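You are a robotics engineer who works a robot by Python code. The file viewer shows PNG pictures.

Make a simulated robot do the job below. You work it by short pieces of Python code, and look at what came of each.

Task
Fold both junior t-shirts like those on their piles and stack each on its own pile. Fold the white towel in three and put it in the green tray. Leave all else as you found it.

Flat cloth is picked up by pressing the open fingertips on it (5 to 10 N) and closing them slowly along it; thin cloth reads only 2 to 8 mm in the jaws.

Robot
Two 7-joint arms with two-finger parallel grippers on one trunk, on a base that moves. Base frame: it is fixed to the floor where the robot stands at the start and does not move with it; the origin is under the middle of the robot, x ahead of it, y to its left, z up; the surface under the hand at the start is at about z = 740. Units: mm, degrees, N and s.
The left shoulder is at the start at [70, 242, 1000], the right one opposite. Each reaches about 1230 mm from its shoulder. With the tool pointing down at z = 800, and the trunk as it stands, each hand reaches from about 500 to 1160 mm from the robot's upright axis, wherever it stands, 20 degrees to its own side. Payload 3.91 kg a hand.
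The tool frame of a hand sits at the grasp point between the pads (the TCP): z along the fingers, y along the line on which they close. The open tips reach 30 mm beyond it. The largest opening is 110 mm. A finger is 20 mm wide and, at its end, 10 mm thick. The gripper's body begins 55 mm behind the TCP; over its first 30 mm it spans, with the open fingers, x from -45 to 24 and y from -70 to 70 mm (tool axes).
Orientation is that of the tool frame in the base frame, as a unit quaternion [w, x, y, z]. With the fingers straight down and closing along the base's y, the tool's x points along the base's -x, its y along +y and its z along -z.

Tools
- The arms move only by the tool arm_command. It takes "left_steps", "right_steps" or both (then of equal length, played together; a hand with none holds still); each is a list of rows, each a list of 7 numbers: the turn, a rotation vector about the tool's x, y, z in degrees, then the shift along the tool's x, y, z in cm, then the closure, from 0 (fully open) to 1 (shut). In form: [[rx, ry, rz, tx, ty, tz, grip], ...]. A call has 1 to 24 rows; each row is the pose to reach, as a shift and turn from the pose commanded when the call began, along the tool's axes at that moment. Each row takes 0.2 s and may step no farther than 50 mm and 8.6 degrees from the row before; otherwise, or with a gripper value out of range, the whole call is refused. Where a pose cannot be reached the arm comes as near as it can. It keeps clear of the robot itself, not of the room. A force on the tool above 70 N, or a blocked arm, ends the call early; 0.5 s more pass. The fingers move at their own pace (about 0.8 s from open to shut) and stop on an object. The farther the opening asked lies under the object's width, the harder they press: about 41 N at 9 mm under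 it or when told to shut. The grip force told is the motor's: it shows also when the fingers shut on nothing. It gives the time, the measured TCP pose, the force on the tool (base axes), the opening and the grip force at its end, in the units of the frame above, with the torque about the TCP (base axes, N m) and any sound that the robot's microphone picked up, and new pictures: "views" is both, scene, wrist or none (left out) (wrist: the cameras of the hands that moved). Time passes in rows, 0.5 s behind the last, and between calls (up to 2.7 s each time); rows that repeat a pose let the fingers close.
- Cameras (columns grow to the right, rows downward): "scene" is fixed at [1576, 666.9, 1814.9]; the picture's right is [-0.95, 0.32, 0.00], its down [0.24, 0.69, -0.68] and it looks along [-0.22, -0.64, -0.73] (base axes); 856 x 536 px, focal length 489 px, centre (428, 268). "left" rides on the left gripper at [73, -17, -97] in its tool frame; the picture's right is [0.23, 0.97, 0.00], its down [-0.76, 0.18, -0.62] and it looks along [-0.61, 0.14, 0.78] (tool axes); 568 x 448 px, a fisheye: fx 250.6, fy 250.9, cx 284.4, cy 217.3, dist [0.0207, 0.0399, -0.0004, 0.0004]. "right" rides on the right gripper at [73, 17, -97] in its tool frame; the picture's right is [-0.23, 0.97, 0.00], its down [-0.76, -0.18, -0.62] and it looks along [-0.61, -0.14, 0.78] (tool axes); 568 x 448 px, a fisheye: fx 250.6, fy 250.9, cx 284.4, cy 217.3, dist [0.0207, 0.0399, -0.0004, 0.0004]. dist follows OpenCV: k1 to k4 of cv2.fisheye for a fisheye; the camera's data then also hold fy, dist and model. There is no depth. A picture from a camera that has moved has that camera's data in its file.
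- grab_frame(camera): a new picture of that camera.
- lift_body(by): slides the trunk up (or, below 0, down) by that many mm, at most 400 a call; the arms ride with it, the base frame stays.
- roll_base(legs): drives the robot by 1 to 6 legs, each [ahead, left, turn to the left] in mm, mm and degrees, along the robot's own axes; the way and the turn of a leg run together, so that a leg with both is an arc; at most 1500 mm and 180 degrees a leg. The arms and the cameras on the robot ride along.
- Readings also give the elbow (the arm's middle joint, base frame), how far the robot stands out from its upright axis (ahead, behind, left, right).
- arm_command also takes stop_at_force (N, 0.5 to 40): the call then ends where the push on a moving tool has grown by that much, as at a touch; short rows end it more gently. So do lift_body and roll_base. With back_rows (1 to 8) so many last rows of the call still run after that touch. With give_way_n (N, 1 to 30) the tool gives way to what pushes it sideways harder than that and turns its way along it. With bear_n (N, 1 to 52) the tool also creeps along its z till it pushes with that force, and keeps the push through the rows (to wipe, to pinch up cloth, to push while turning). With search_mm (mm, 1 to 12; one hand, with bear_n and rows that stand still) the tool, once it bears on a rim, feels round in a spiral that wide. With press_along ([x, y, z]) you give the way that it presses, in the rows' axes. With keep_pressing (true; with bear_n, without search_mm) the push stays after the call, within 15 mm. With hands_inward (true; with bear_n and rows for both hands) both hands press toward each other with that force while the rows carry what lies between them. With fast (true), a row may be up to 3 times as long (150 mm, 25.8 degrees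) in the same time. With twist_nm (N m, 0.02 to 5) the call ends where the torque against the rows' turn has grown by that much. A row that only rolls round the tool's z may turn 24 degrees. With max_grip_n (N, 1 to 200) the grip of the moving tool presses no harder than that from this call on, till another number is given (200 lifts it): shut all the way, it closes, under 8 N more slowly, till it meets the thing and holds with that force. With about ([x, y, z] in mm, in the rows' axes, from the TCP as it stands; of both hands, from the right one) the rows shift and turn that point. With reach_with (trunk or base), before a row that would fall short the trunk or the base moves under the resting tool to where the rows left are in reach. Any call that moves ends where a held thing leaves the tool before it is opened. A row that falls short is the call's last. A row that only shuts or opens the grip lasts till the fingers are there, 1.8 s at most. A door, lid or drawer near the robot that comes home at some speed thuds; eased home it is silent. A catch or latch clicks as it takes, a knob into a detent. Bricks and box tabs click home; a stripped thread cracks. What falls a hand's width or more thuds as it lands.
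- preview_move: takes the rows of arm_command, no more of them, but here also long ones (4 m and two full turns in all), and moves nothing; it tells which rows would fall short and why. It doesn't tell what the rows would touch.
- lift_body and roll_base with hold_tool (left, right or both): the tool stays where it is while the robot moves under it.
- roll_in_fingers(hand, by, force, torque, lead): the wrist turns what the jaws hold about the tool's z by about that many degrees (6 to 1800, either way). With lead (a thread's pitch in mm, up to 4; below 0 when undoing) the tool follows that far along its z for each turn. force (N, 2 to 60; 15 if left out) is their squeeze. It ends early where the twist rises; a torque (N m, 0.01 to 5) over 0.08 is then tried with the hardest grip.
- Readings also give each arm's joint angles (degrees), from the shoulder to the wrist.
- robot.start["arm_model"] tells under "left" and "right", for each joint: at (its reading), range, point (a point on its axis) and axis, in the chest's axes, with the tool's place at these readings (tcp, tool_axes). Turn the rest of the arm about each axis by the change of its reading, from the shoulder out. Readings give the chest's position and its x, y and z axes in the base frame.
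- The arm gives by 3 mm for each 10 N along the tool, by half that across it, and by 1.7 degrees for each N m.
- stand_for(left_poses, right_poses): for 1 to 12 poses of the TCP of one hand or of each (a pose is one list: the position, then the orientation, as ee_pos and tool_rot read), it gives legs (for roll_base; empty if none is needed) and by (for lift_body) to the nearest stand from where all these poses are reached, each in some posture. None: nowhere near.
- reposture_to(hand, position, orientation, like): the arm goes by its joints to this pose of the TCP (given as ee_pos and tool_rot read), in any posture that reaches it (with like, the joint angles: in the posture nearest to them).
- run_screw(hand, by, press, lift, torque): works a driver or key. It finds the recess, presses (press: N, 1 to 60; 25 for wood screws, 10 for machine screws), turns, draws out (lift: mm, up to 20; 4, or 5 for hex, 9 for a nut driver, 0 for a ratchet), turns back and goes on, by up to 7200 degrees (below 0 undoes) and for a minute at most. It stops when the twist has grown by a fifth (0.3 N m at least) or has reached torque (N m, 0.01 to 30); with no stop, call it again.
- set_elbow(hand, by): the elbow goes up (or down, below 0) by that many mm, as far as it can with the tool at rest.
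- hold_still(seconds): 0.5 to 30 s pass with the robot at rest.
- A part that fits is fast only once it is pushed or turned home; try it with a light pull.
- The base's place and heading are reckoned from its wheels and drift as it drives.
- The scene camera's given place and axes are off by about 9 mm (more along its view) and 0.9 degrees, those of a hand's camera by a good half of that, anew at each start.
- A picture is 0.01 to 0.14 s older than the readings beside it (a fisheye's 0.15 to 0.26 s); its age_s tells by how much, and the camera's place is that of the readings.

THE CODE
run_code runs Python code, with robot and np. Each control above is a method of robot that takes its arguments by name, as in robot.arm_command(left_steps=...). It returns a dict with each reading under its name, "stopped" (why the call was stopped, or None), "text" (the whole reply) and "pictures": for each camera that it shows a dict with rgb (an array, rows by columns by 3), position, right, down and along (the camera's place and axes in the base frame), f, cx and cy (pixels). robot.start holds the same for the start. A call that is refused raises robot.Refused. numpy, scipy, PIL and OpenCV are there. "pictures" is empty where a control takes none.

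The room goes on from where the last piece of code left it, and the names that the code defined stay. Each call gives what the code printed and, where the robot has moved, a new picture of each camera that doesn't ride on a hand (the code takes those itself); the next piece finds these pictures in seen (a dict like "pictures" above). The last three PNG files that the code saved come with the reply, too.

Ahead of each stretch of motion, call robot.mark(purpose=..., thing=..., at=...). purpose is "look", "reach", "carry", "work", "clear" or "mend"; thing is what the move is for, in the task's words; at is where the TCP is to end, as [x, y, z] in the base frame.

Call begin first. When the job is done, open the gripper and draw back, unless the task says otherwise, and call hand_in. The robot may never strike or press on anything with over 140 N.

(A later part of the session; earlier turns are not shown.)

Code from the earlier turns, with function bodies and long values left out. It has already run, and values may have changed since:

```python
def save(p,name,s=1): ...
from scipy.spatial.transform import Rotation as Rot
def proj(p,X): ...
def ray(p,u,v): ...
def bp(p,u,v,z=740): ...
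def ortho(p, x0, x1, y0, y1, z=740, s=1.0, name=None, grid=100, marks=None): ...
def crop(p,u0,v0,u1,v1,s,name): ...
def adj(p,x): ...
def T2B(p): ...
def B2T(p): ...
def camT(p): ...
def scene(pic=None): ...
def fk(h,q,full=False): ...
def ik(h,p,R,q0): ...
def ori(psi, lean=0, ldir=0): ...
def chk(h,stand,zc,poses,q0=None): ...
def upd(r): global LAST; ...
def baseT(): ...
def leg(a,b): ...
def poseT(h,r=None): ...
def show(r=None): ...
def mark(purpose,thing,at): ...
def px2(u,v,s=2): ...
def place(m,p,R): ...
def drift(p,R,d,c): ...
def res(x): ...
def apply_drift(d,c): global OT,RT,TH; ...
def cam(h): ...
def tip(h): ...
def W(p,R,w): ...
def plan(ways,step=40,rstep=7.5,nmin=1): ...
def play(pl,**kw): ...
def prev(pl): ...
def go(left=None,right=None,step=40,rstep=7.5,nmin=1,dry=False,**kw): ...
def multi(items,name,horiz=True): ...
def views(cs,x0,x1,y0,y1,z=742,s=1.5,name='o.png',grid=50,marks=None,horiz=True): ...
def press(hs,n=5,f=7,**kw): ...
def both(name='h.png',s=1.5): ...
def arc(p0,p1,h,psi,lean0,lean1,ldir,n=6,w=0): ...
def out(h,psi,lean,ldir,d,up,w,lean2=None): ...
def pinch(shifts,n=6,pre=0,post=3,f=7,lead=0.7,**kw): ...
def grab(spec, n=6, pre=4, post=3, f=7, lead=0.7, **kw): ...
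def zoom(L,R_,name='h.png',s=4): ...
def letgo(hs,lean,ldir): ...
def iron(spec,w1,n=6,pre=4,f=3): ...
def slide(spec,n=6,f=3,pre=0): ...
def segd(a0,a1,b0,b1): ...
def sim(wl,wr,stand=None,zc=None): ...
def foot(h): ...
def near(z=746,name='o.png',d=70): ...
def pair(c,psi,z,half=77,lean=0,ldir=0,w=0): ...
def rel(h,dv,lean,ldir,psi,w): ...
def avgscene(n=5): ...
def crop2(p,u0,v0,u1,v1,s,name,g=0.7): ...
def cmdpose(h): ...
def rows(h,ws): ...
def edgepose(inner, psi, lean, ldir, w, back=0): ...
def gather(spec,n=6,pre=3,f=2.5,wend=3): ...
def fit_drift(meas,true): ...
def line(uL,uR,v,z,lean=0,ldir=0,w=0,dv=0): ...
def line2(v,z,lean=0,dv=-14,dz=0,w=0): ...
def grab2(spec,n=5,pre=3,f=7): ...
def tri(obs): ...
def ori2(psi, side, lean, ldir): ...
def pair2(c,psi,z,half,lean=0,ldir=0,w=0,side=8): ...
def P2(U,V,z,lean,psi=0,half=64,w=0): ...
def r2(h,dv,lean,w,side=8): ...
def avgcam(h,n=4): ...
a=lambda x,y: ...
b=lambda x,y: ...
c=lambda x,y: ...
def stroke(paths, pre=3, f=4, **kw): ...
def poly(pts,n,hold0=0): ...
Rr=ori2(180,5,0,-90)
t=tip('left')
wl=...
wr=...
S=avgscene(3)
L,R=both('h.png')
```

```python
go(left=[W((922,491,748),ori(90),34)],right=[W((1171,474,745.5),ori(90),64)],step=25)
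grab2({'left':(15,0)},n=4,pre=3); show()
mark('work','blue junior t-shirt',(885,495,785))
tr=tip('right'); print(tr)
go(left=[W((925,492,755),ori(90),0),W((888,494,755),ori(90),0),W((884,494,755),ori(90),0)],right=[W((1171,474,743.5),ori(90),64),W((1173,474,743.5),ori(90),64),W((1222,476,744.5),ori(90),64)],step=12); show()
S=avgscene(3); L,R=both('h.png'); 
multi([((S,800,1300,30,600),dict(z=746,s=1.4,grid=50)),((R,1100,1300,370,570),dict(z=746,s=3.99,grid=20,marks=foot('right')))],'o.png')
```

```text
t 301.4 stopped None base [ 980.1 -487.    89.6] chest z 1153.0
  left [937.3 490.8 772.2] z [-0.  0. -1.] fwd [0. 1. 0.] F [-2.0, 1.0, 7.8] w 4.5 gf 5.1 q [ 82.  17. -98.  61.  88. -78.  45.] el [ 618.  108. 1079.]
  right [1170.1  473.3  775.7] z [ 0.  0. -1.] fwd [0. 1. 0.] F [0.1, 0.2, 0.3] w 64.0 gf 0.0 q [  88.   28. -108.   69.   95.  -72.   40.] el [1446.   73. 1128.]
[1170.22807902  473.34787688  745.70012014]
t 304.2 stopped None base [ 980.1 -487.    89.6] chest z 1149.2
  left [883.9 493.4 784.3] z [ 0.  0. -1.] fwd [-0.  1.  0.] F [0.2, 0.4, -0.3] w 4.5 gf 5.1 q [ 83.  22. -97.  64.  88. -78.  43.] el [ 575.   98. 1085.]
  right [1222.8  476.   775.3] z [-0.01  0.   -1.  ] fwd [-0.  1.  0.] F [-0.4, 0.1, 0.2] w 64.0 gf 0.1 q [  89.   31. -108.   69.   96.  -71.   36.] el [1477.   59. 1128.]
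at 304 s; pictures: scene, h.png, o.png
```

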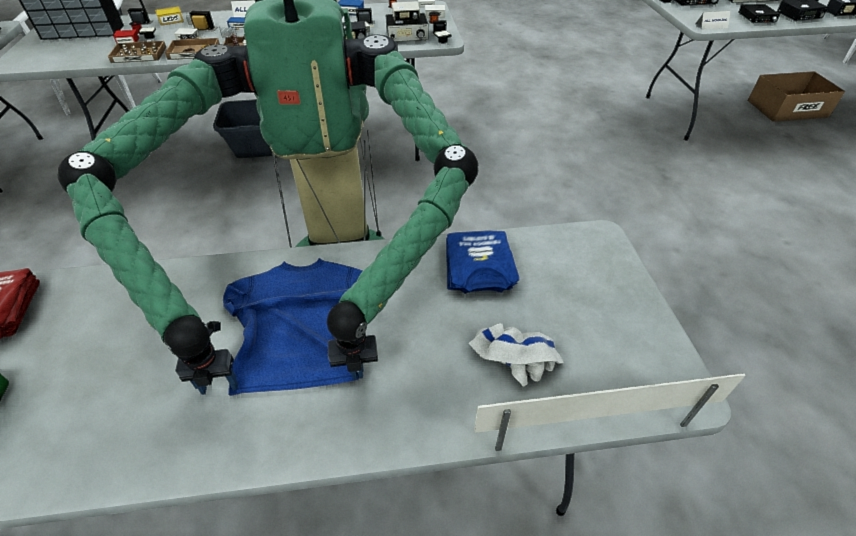

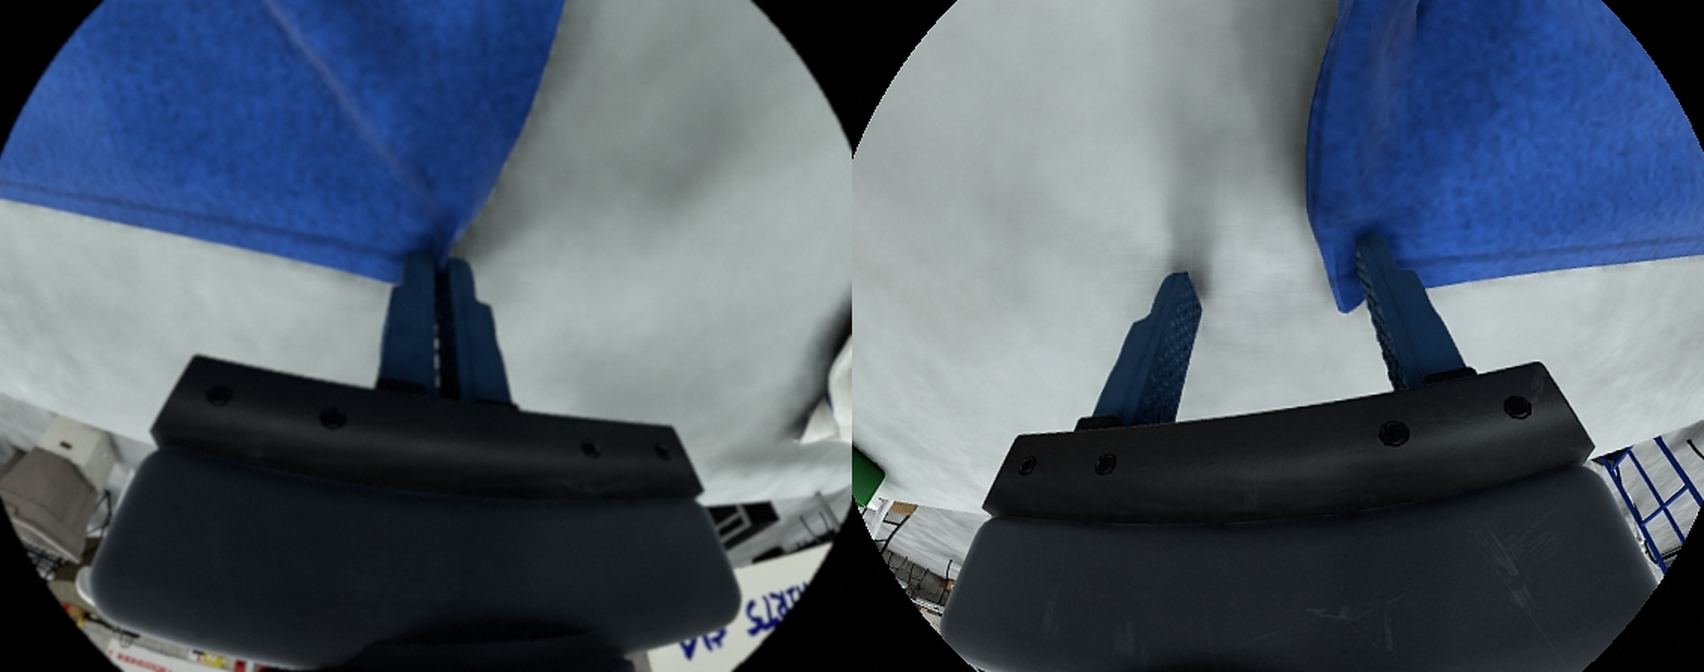

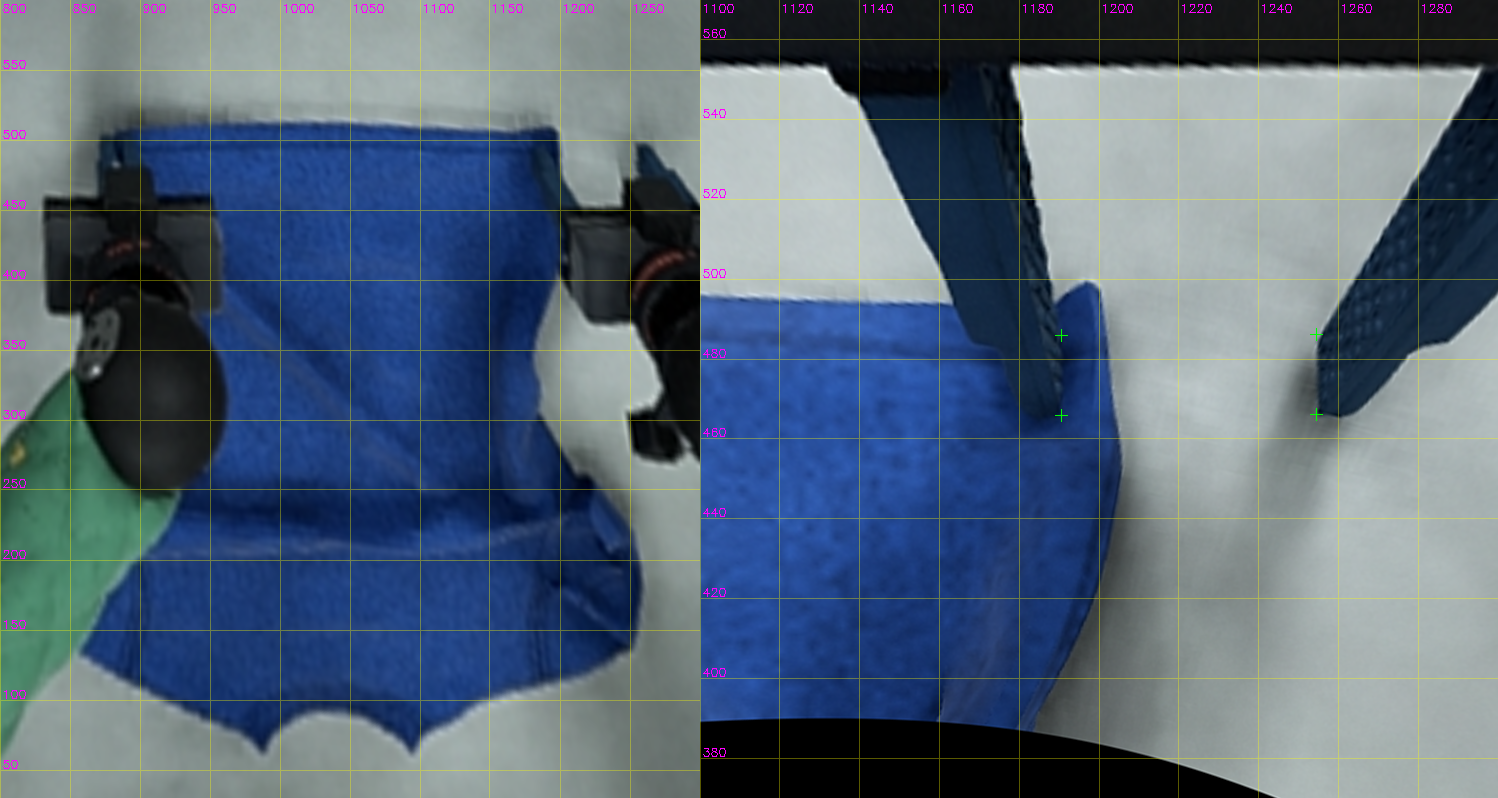

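```python
go(right=[W((1208,478,750),ori(90),50),W((1194,481,748),ori(90),34)],step=15)
grab2({'right':(-15,0)},n=4,pre=3); show()
mark('work','blue junior t-shirt',(1190,545,790))
wl=[W((886,497,790),ori(90,3,-90),0),W((888,510,850),ori(90,8,-90),0),W((888,545,810),ori(90,8,-90),0),W((888,560,762),ori(90,5,-90),0)]
wr=[W((1184,488,790),ori(90,3,-90),0),W((1188,508,850),ori(90,8,-90),0),W((1190,545,810),ori(90,8,-90),0),W((1190,560,762),ori(90,5,-90),0)]
sim(wl,wr); go(left=wl,right=wr,step=25,dry=True)
go(left=wl,right=wr,step=25); show()
S=avgscene(3); L,R=both('h.png'); views([S],720,1380,0,620,z=745,s=1.5,name='o.png')
```

```text
t 307.3 stopped None base [ 980.2 -487.    89.6] chest z 1149.3
  left [883.7 493.3 784.2] z [ 0.  0. -1.] fwd [-0.  1.  0.] F [0.1, 0.6, -0.2] w 4.5 gf 4.4 q [ 83.  22. -97.  64.  88. -78.  43.] el [ 576.   98. 1084.]
  right [1178.7  481.8  772.3] z [ 0.01 -0.   -1.  ] fwd [ 0.  1. -0.] F [1.9, -0.2, 7.0] w 2.4 gf 37.3 q [  88.   28. -107.   67.   95.  -72.   39.] el [1444.   74. 1120.]
 l [886. 497. 790.] e0 q[ 84  21 -97  63  87 -78  43] elz1098 r [1184.  488.  790.] e0 q[  89   28 -107   67   94  -72   38] elz1138 gap 298
 l [888. 510. 850.] e0 q[ 87  23 -96  66  85 -77  45] elz1129 r [1188.  508.  850.] e0 q[  93   29 -106   69   93  -72   39] elz1168 gap 300
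 l [888. 545. 810.] e0 q[ 85  18 -96  57  85 -75  40] elz1105 r [1190.  545.  810.] e0 q[  89   25 -105   59   93  -70   34] elz1139 gap 302
 l [888. 560. 762.] e0 q[ 82  14 -96  47  87 -75  34] elz1076 r [1190.  560.  762.] e0 q[  85   21 -105   50   95  -71   29] elz1104 gap 302
9 rows; every row is in reach
t 309.6 stopped None base [ 980.1 -487.    89.6] chest z 1152.7
  left [887.7 557.5 791. ] z [ 0.    0.08 -1.  ] fwd [0.   1.   0.08] F [0.1, 0.4, -0.5] w 4.5 gf 4.5 q [ 83.  16. -96.  52.  86. -75.  37.] el [ 625.  111. 1087.]
  right [1190.5  556.7  790.3] z [-0.01  0.08 -1.  ] fwd [-0.    1.    0.08] F [-0.4, 0.0, 0.5] w 2.4 gf 37.6 q [  87.   23. -105.   54.   94.  -70.   31.] el [1404.   90. 1116.]
at 310 s; pictures: scene, h.png, o.png
```

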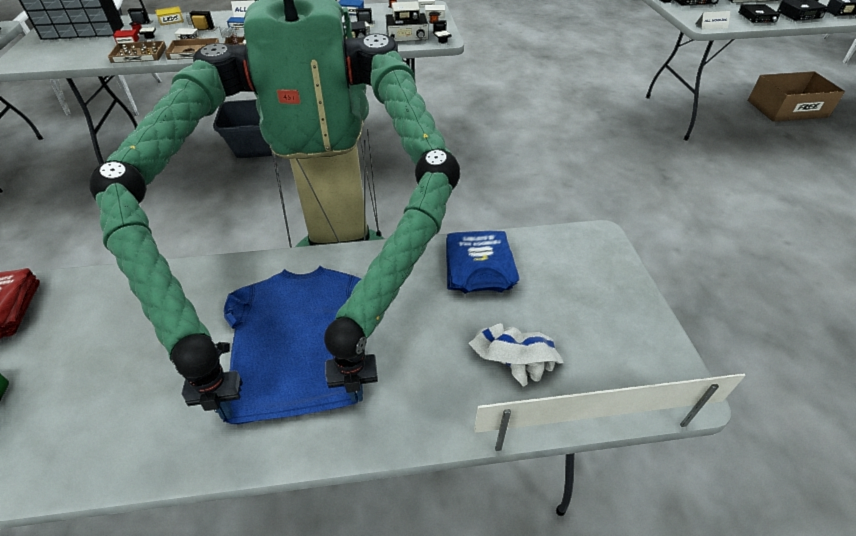

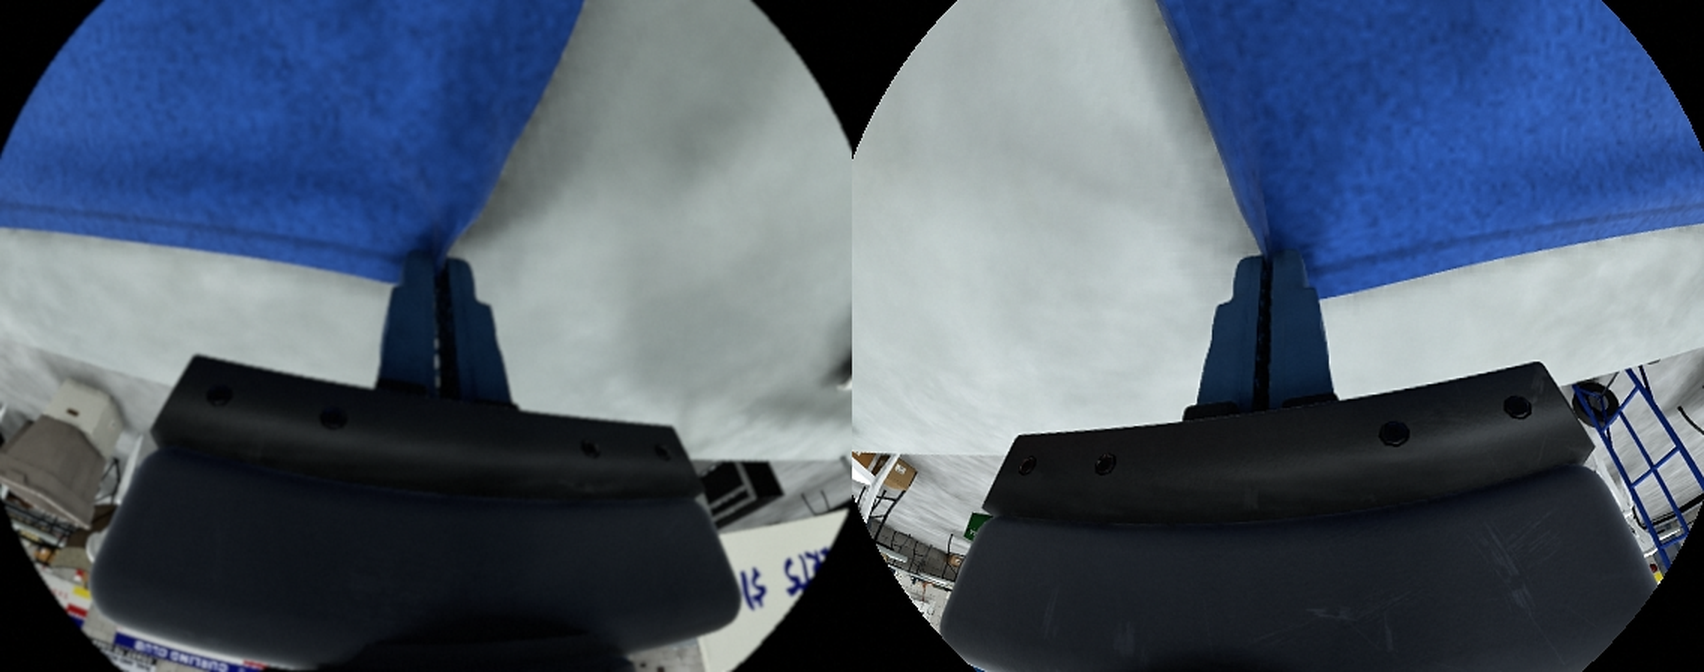

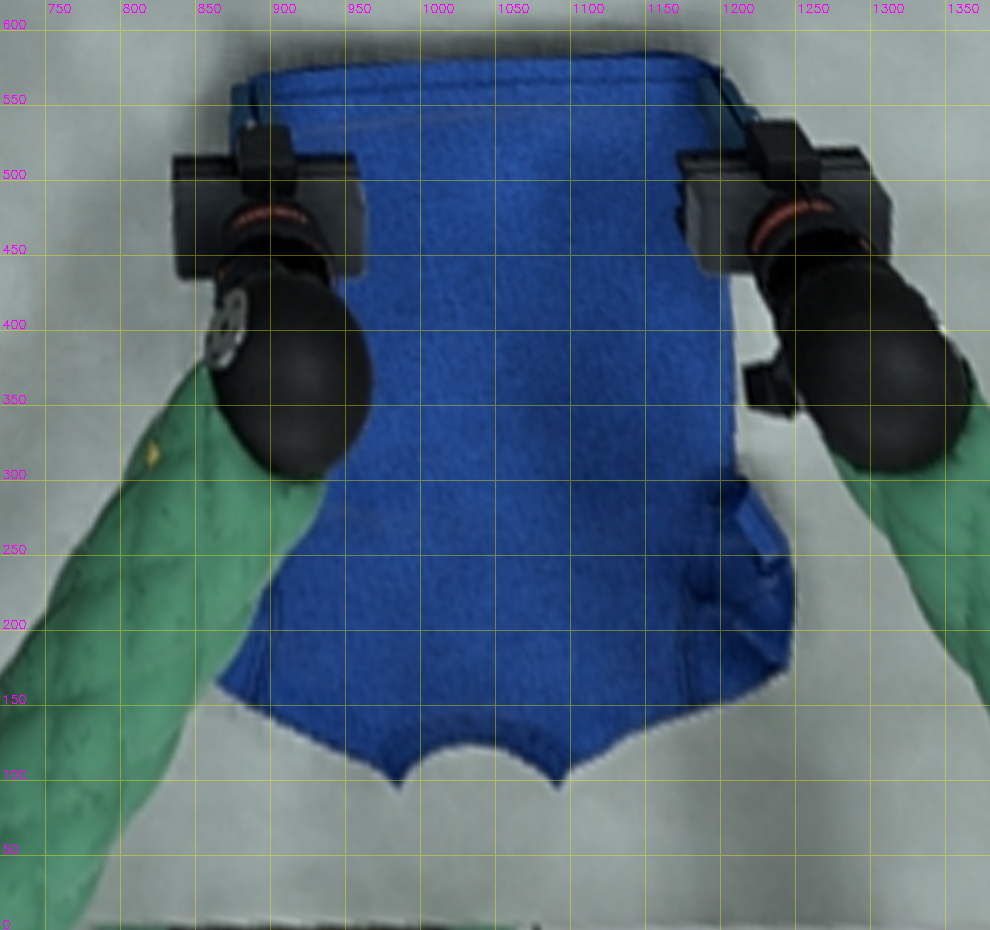

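```python
mark('clear','blue junior t-shirt',(950,500,860))
def o3(psi,l1,d1,l2,d2):
    ax=np.array([-np.sin(np.radians(d2)),np.cos(np.radians(d2)),0]); return Rot.from_rotvec(ax*np.radians(l2)).as_matrix()@ori(psi,l1,d1)
wl=[W((886,561,751),o3(90,12,180,5,-90),0),W((880,561,753),o3(90,18,180,5,-90),14),W((868,560,764),o3(90,18,180,5,-90),22),W((865,545,815),o3(90,10,180,5,-90),28),W((960,500,850),o3(90,3,180,5,-90),34)]
wr=[W((1192,561,751),o3(90,12,0,5,-90),0),W((1198,561,753),o3(90,18,0,5,-90),14),W((1210,560,764),o3(90,18,0,5,-90),22),W((1215,540,815),o3(90,10,0,5,-90),28),W((1215,380,850),o3(90,3,0,3,-90),36)]
go(left=wl,right=wr,step=35)
upd(robot.roll_base(legs=[leg(baseT(),(1040,-420,90))])); show()
S=avgscene(3); L,R=both('h.png'); views([S,L,R],730,1330,50,650,z=745,s=0.95,name='o.png')
```

```text
t 315.4 stopped None base [1040.9 -417.    90.4] chest z 1151.7
  left [1012.5  564.3  881.4] z [ 0.05  0.08 -1.  ] fwd [-0.    1.    0.08] F [0.0, 0.5, -0.6] w 32.5 gf 0.2 q [ 88.  19. -94.  66.  88. -79.  48.] el [ 657.  174. 1129.]
  right [1269.9  448.1  879.2] z [-0.05  0.06 -1.  ] fwd [-0.    1.    0.06] F [-0.5, 0.1, 0.2] w 35.0 gf 0.1 q [  95.   42. -106.   92.   93.  -73.   48.] el [1618.   73. 1182.]
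at 315 s; pictures: scene, h.png, o.png
```

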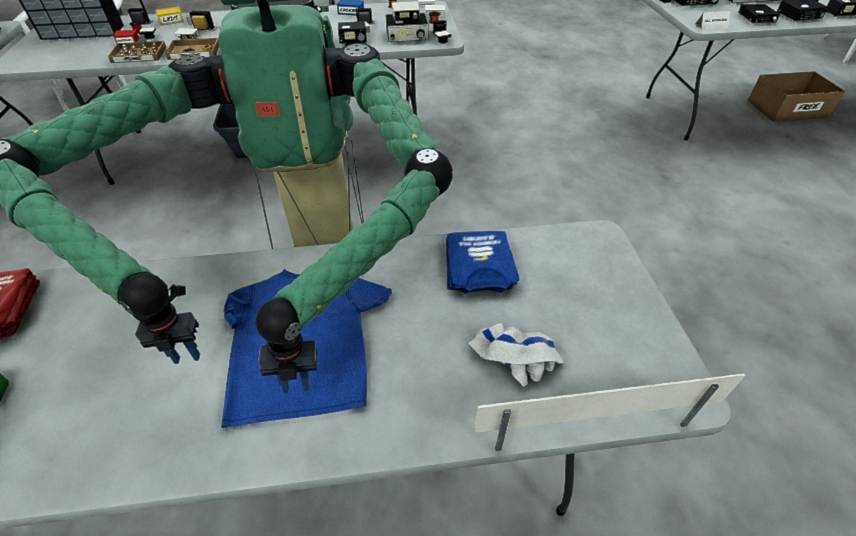

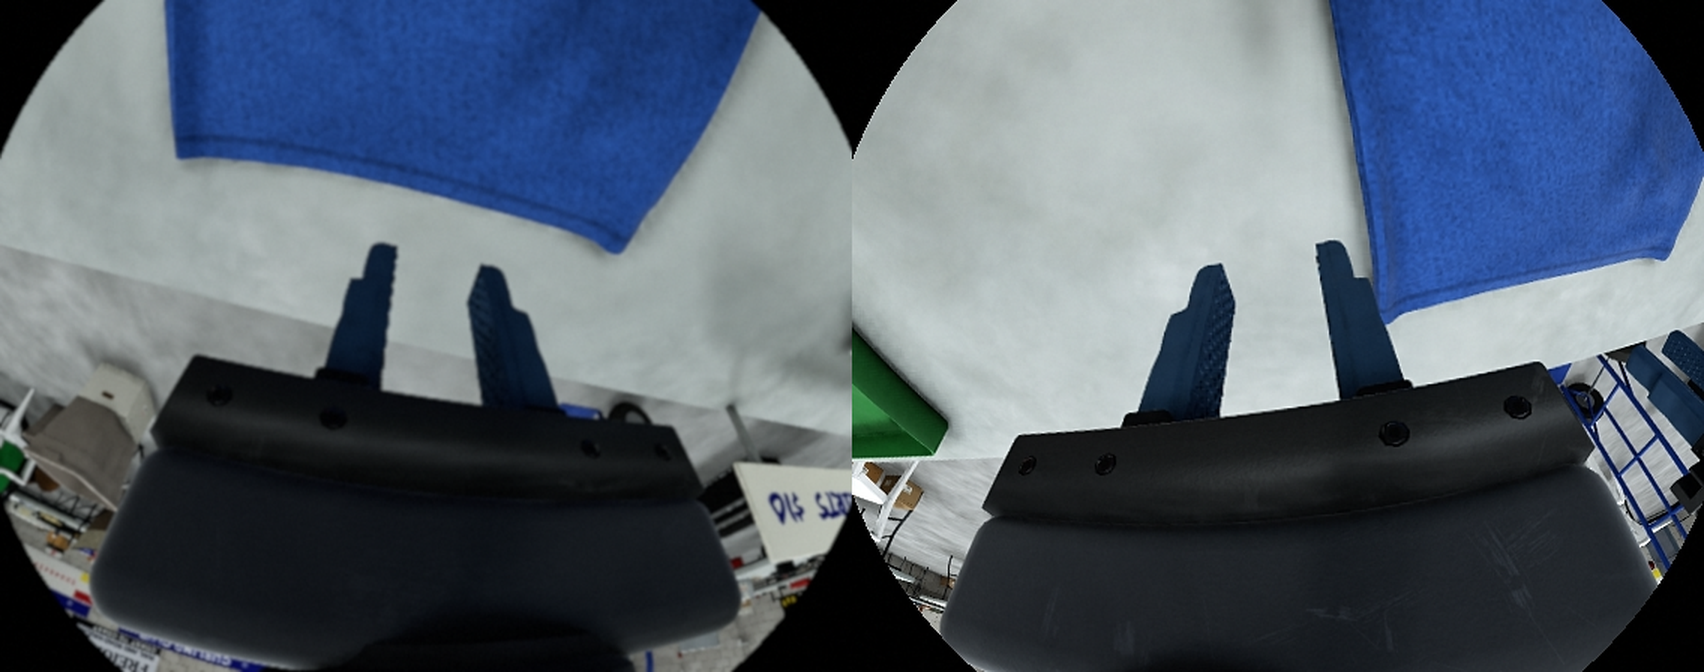

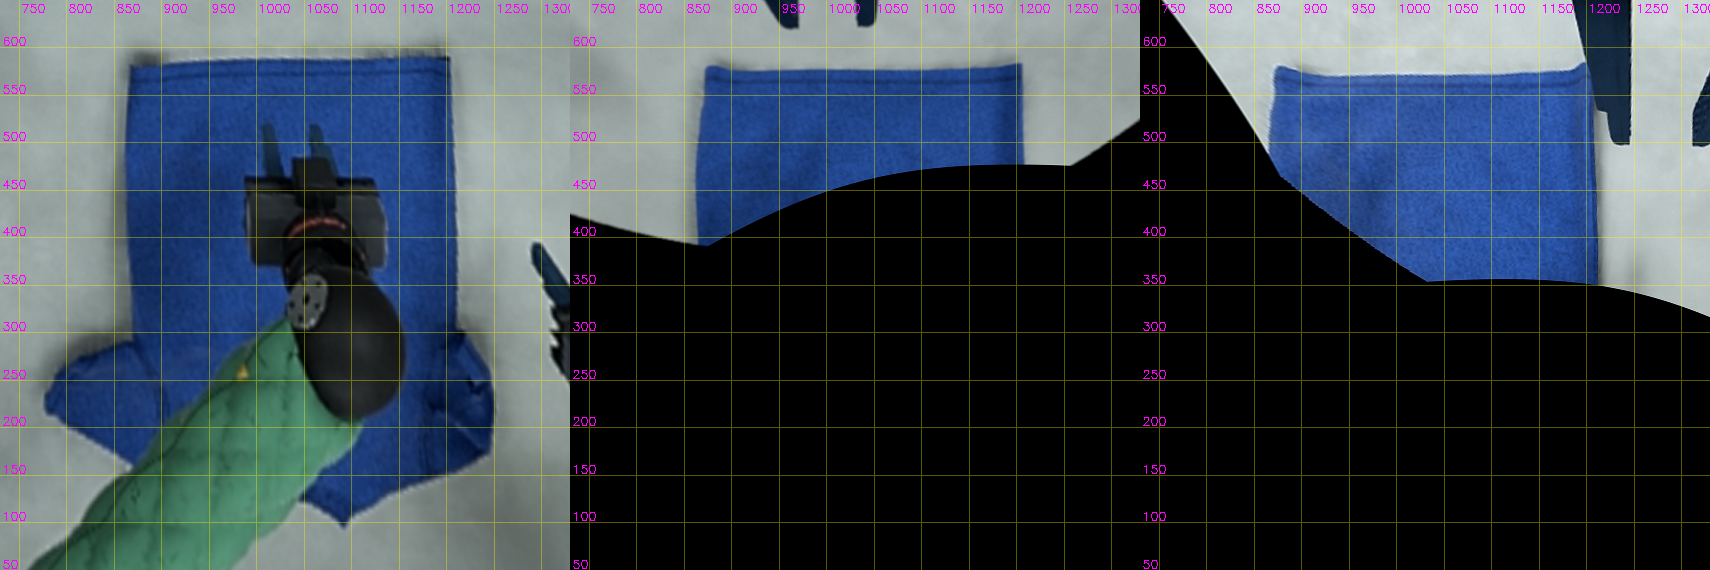

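```python
wl=[W((1100,565,830),ori(90,3,-90),34),W((1192,566,792),ori(90),34)]
wr=[W((1255,320,830),ori(90,2,-90),36),W((1236,228,795),ori(90),36)]
sim(wl,wr)
mark('reach','blue junior t-shirt',(1192,566,822))
go(left=wl,right=wr,step=35); show()
S=avgscene(3); L,R=both('h.png'); 
multi([((L,1100,1300,460,660),dict(z=745,s=4,grid=20,marks=foot('left'))),((R,1100,1300,120,320),dict(z=748,s=4,grid=20,marks=foot('right')))],'o.png')
```

```text
l [1100.  565.  830.] e0 q[ 85   7 -95  55  88 -81  48] elz1112 r [1255.  320.  830.] e0 q[  95   48 -109  109   87  -74   61] elz1180 gap 278
 l [1192.  566.  792.] e0 q[ 82  -5 -95  39  89 -82  44] elz1084 r [1236.  228.  795.] e0 q[  93   50 -111  119   83  -73   70] elz1164 gap 250
t 318.0 stopped None base [1040.8 -417.1   90.4] chest z 1151.5
  left [1191.8  565.1  822.6] z [ 0. -0. -1.] fwd [-0.  1. -0.] F [-0.2, 0.4, -0.2] w 32.5 gf 0.1 q [ 84.  -3. -95.  43.  89. -82.  46.] el [ 856.  185. 1093.]
  right [1235.8  227.2  824.7] z [-0.  0. -1.] fwd [-0.  1.  0.] F [-0.3, 0.1, 0.0] w 35.0 gf 0.1 q [  95.   50. -111.  120.   83.  -73.   71.] el [1672.   24. 1169.]
at 318 s; pictures: scene, h.png, o.png
```

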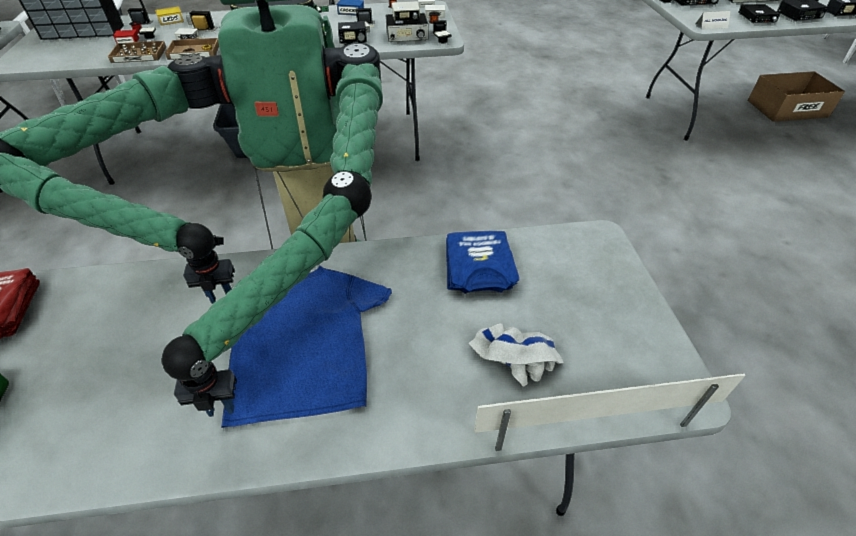

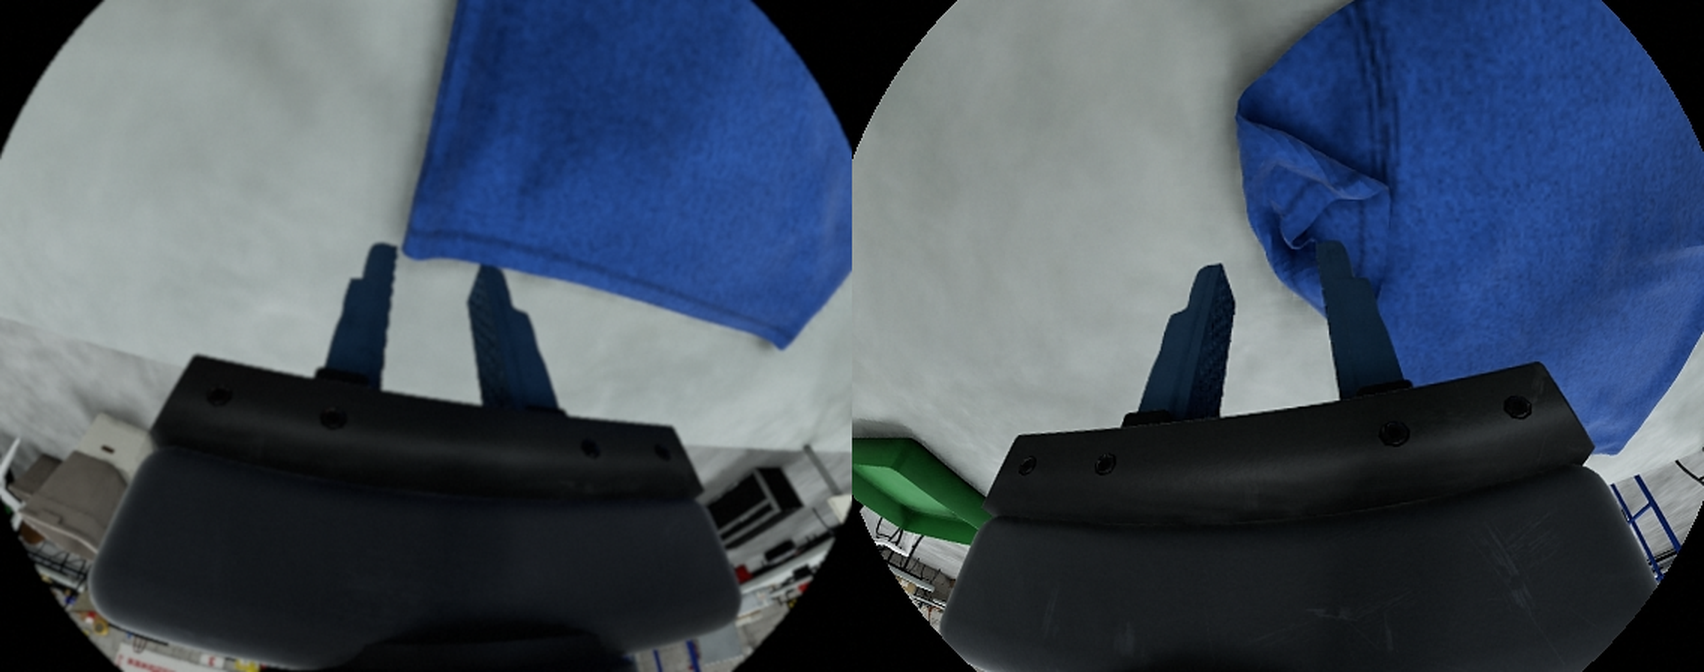

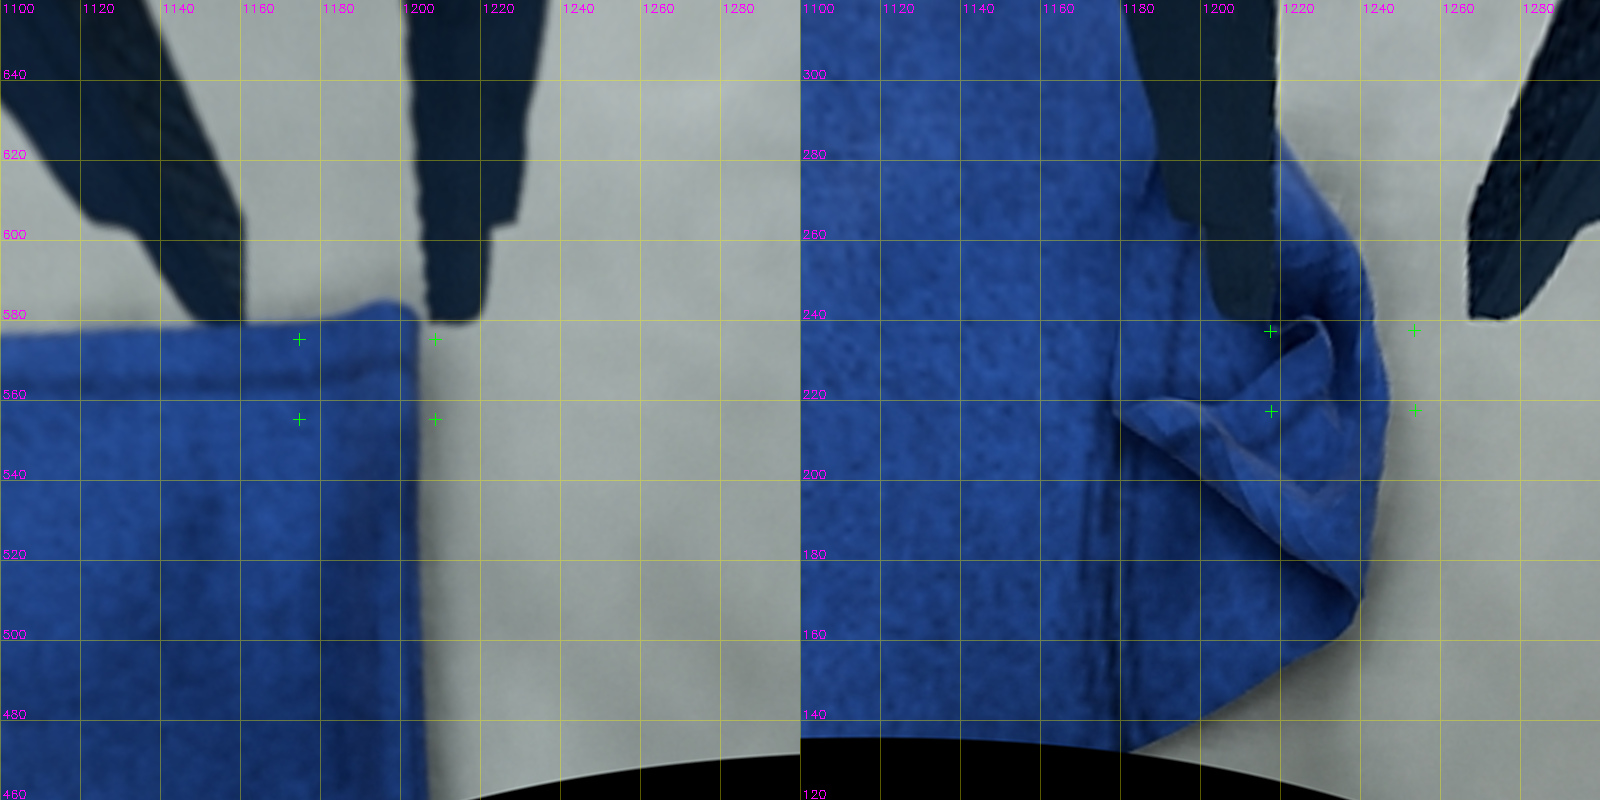

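```python
go(left=[W((1191,565,765),ori(90),33),W((1191,565,747),ori(90),33)],right=[W((1188,222,775),ori(90),36),W((1188,222,748),ori(90),36)],step=30)
grab2({'left':(-15,0),'right':(17,0)},n=4,pre=3,f=6); show()
mark('work','blue junior t-shirt',(1188,565,820))
go(left=[W((1174,565,765),ori(90),0)],right=[W((1203,220,800),ori(90),0)],step=25); show()
S=avgscene(3); L,R=both('h.png')
```

```text
t 321.7 stopped None base [1040.8 -417.1   90.4] chest z 1150.3
  left [1176.6  566.   772.3] z [-0.    0.01 -1.  ] fwd [0.01 1.   0.01] F [1.3, -0.5, 6.3] w 3.8 gf 6.8 q [ 81.  -2. -95.  42.  87. -79.  45.] el [ 853.  182. 1062.]
  right [1203.4  222.7  773.9] z [ 0.  0. -1.] fwd [0.01 1.   0.  ] F [-2.0, 0.0, 6.2] w 4.5 gf 14.7 q [  91.   46. -112.  119.   79.  -71.   75.] el [1643.   53. 1141.]
t 323.5 stopped None base [1040.8 -417.1   90.4] chest z 1151.9
  left [1171.2  564.8  795.1] z [ 0.  0. -1.] fwd [-0.  1.  0.] F [-0.1, -0.2, 0.0] w 3.8 gf 6.9 q [ 82.  -1. -95.  45.  87. -80.  46.] el [ 838.  185. 1076.]
  right [1202.8  219.   829.9] z [ 0. -0. -1.] fwd [-0.  1. -0.] F [-0.7, 0.2, -0.1] w 4.2 gf 14.9 q [  94.   47. -110.  121.   83.  -74.   75.] el [1651.   46. 1170.]
at 324 s; pictures: scene, h.png
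```

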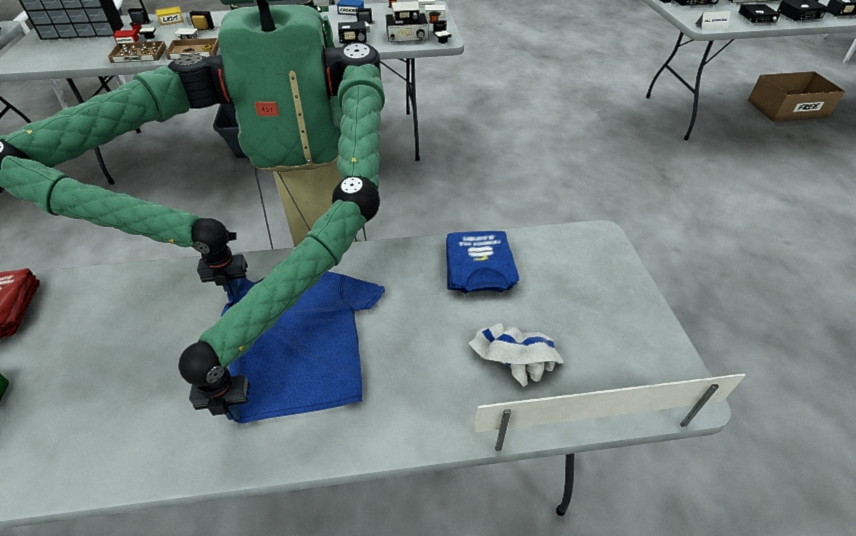

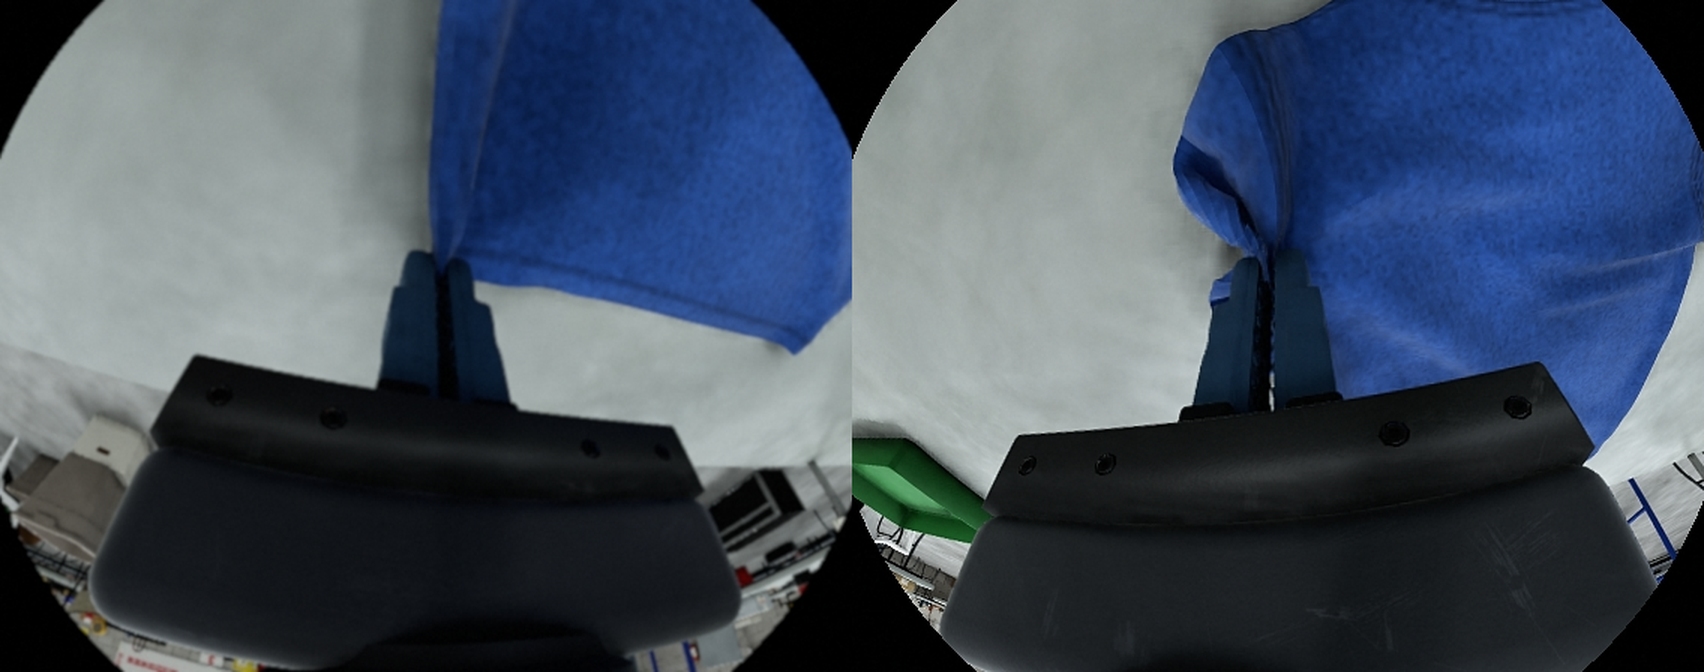

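```python
mark('mend','blue junior t-shirt',(1245,220,812))
go(right=[W((1208,220,788),ori(90),0),W((1228,220,784),ori(90),40),W((1245,220,782),ori(90),70)],step=12); show()
S=avgscene(3); L,R=both('h.png')
multi([((S,740,1340,30,630),dict(z=745,s=1.333,grid=50)),((R,1140,1340,120,320),dict(z=748,s=4,grid=20,marks=foot('right')))],'o.png')
```

```text
t 325.3 stopped None base [1040.8 -417.1   90.4] chest z 1151.9
  left [1171.6  564.4  795. ] z [ 0.  0. -1.] fwd [-0.  1.  0.] F [-0.2, 0.4, -0.3] w 3.8 gf 6.8 q [ 82.  -1. -95.  45.  87. -80.  46.] el [ 838.  185. 1075.]
  right [1245.3  220.4  811.4] z [-0.   -0.01 -1.  ] fwd [ 0.    1.   -0.01] F [-0.4, 0.1, 0.5] w 69.6 gf 0.1 q [  93.   51. -111.  121.   82.  -73.   70.] el [1679.   17. 1159.]
at 325 s; pictures: scene, h.png, o.png
```

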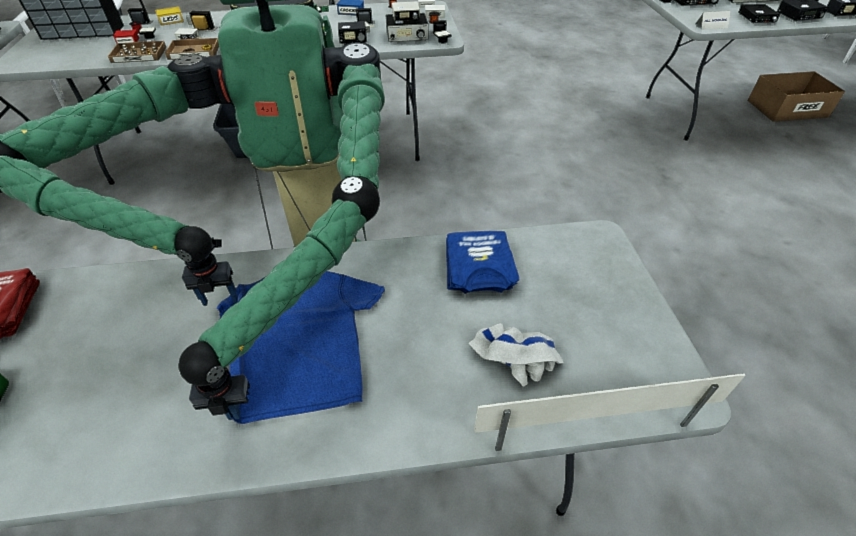

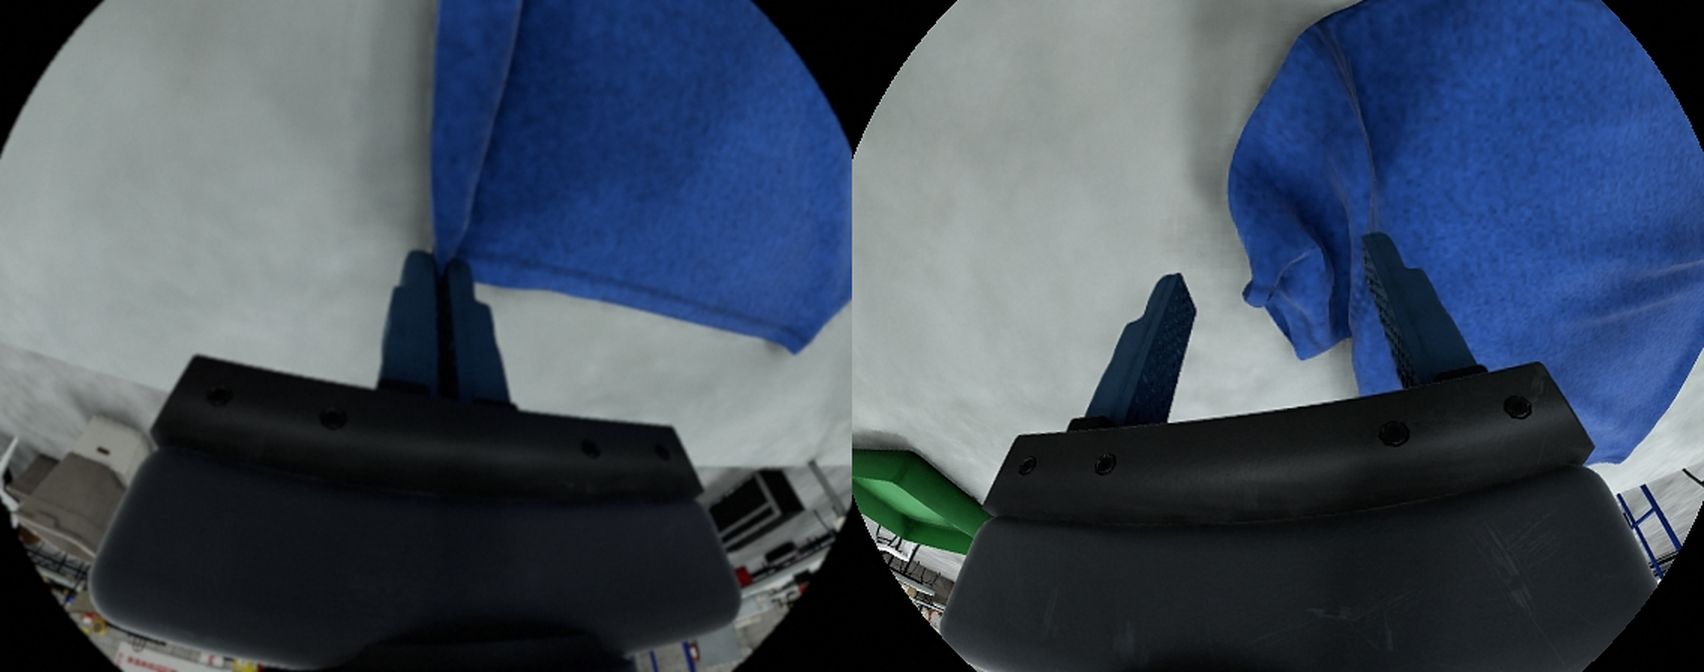

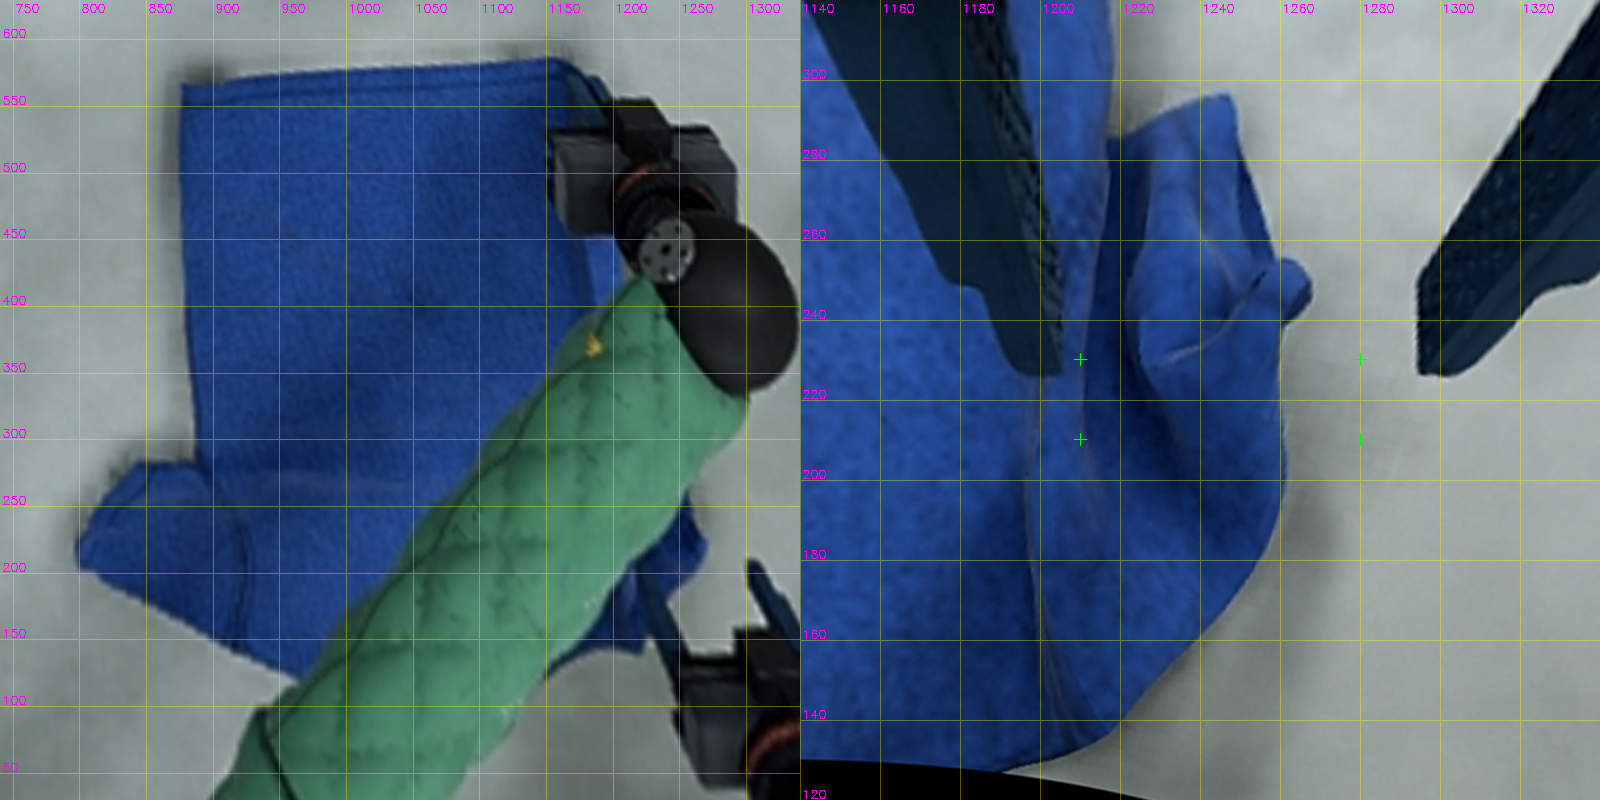

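```python
mark('mend','blue junior t-shirt',(1256,240,775))
go(right=[W((1254,236,778),ori(90),40),W((1256,240,765),ori(90),31),W((1256,240,748),ori(90),31)],step=20)
grab2({'right':(-14,0)},n=4,pre=3,f=7); show()
mark('work','blue junior t-shirt',(1262,225,850))
go(left=[W((1172,565,767),ori(90),0),W((1168,565,772),ori(90),0)],right=[W((1252,235,785),ori(90),0),W((1258,222,828),ori(90),0)],step=25); show()
S=avgscene(3); L,R=both('h.png')
```

```text
t 328.4 stopped None base [1040.8 -417.1   90.4] chest z 1154.3
  left [1171.7  564.7  794.8] z [ 0.  0. -1.] fwd [-0.  1.  0.] F [0.0, 0.3, -0.3] w 3.8 gf 6.8 q [ 82.  -1. -95.  45.  87. -80.  46.] el [ 839.  185. 1076.]
  right [1241.4  240.   772.6] z [-0.  0. -1.] fwd [-0.  1.  0.] F [1.3, 0.1, 7.8] w 3.1 gf 41.0 q [  90.   49. -112.  117.   79.  -71.   70.] el [1666.   31. 1141.]
t 329.7 stopped None base [1040.8 -417.1   90.4] chest z 1148.9
  left [1168.1  565.8  802.3] z [ 0.  0. -1.] fwd [-0.  1.  0.] F [-0.3, -0.1, -0.2] w 3.8 gf 7.2 q [ 83.  -0. -94.  46.  88. -81.  46.] el [ 834.  186. 1078.]
  right [1257.8  221.9  858.1] z [ 0.01  0.   -1.  ] fwd [0. 1. 0.] F [-0.5, 0.3, 0.1] w 3.1 gf 41.1 q [  97.   53. -109.  122.   85.  -76.   70.] el [1692.    2. 1179.]
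at 330 s; pictures: scene, h.png
```

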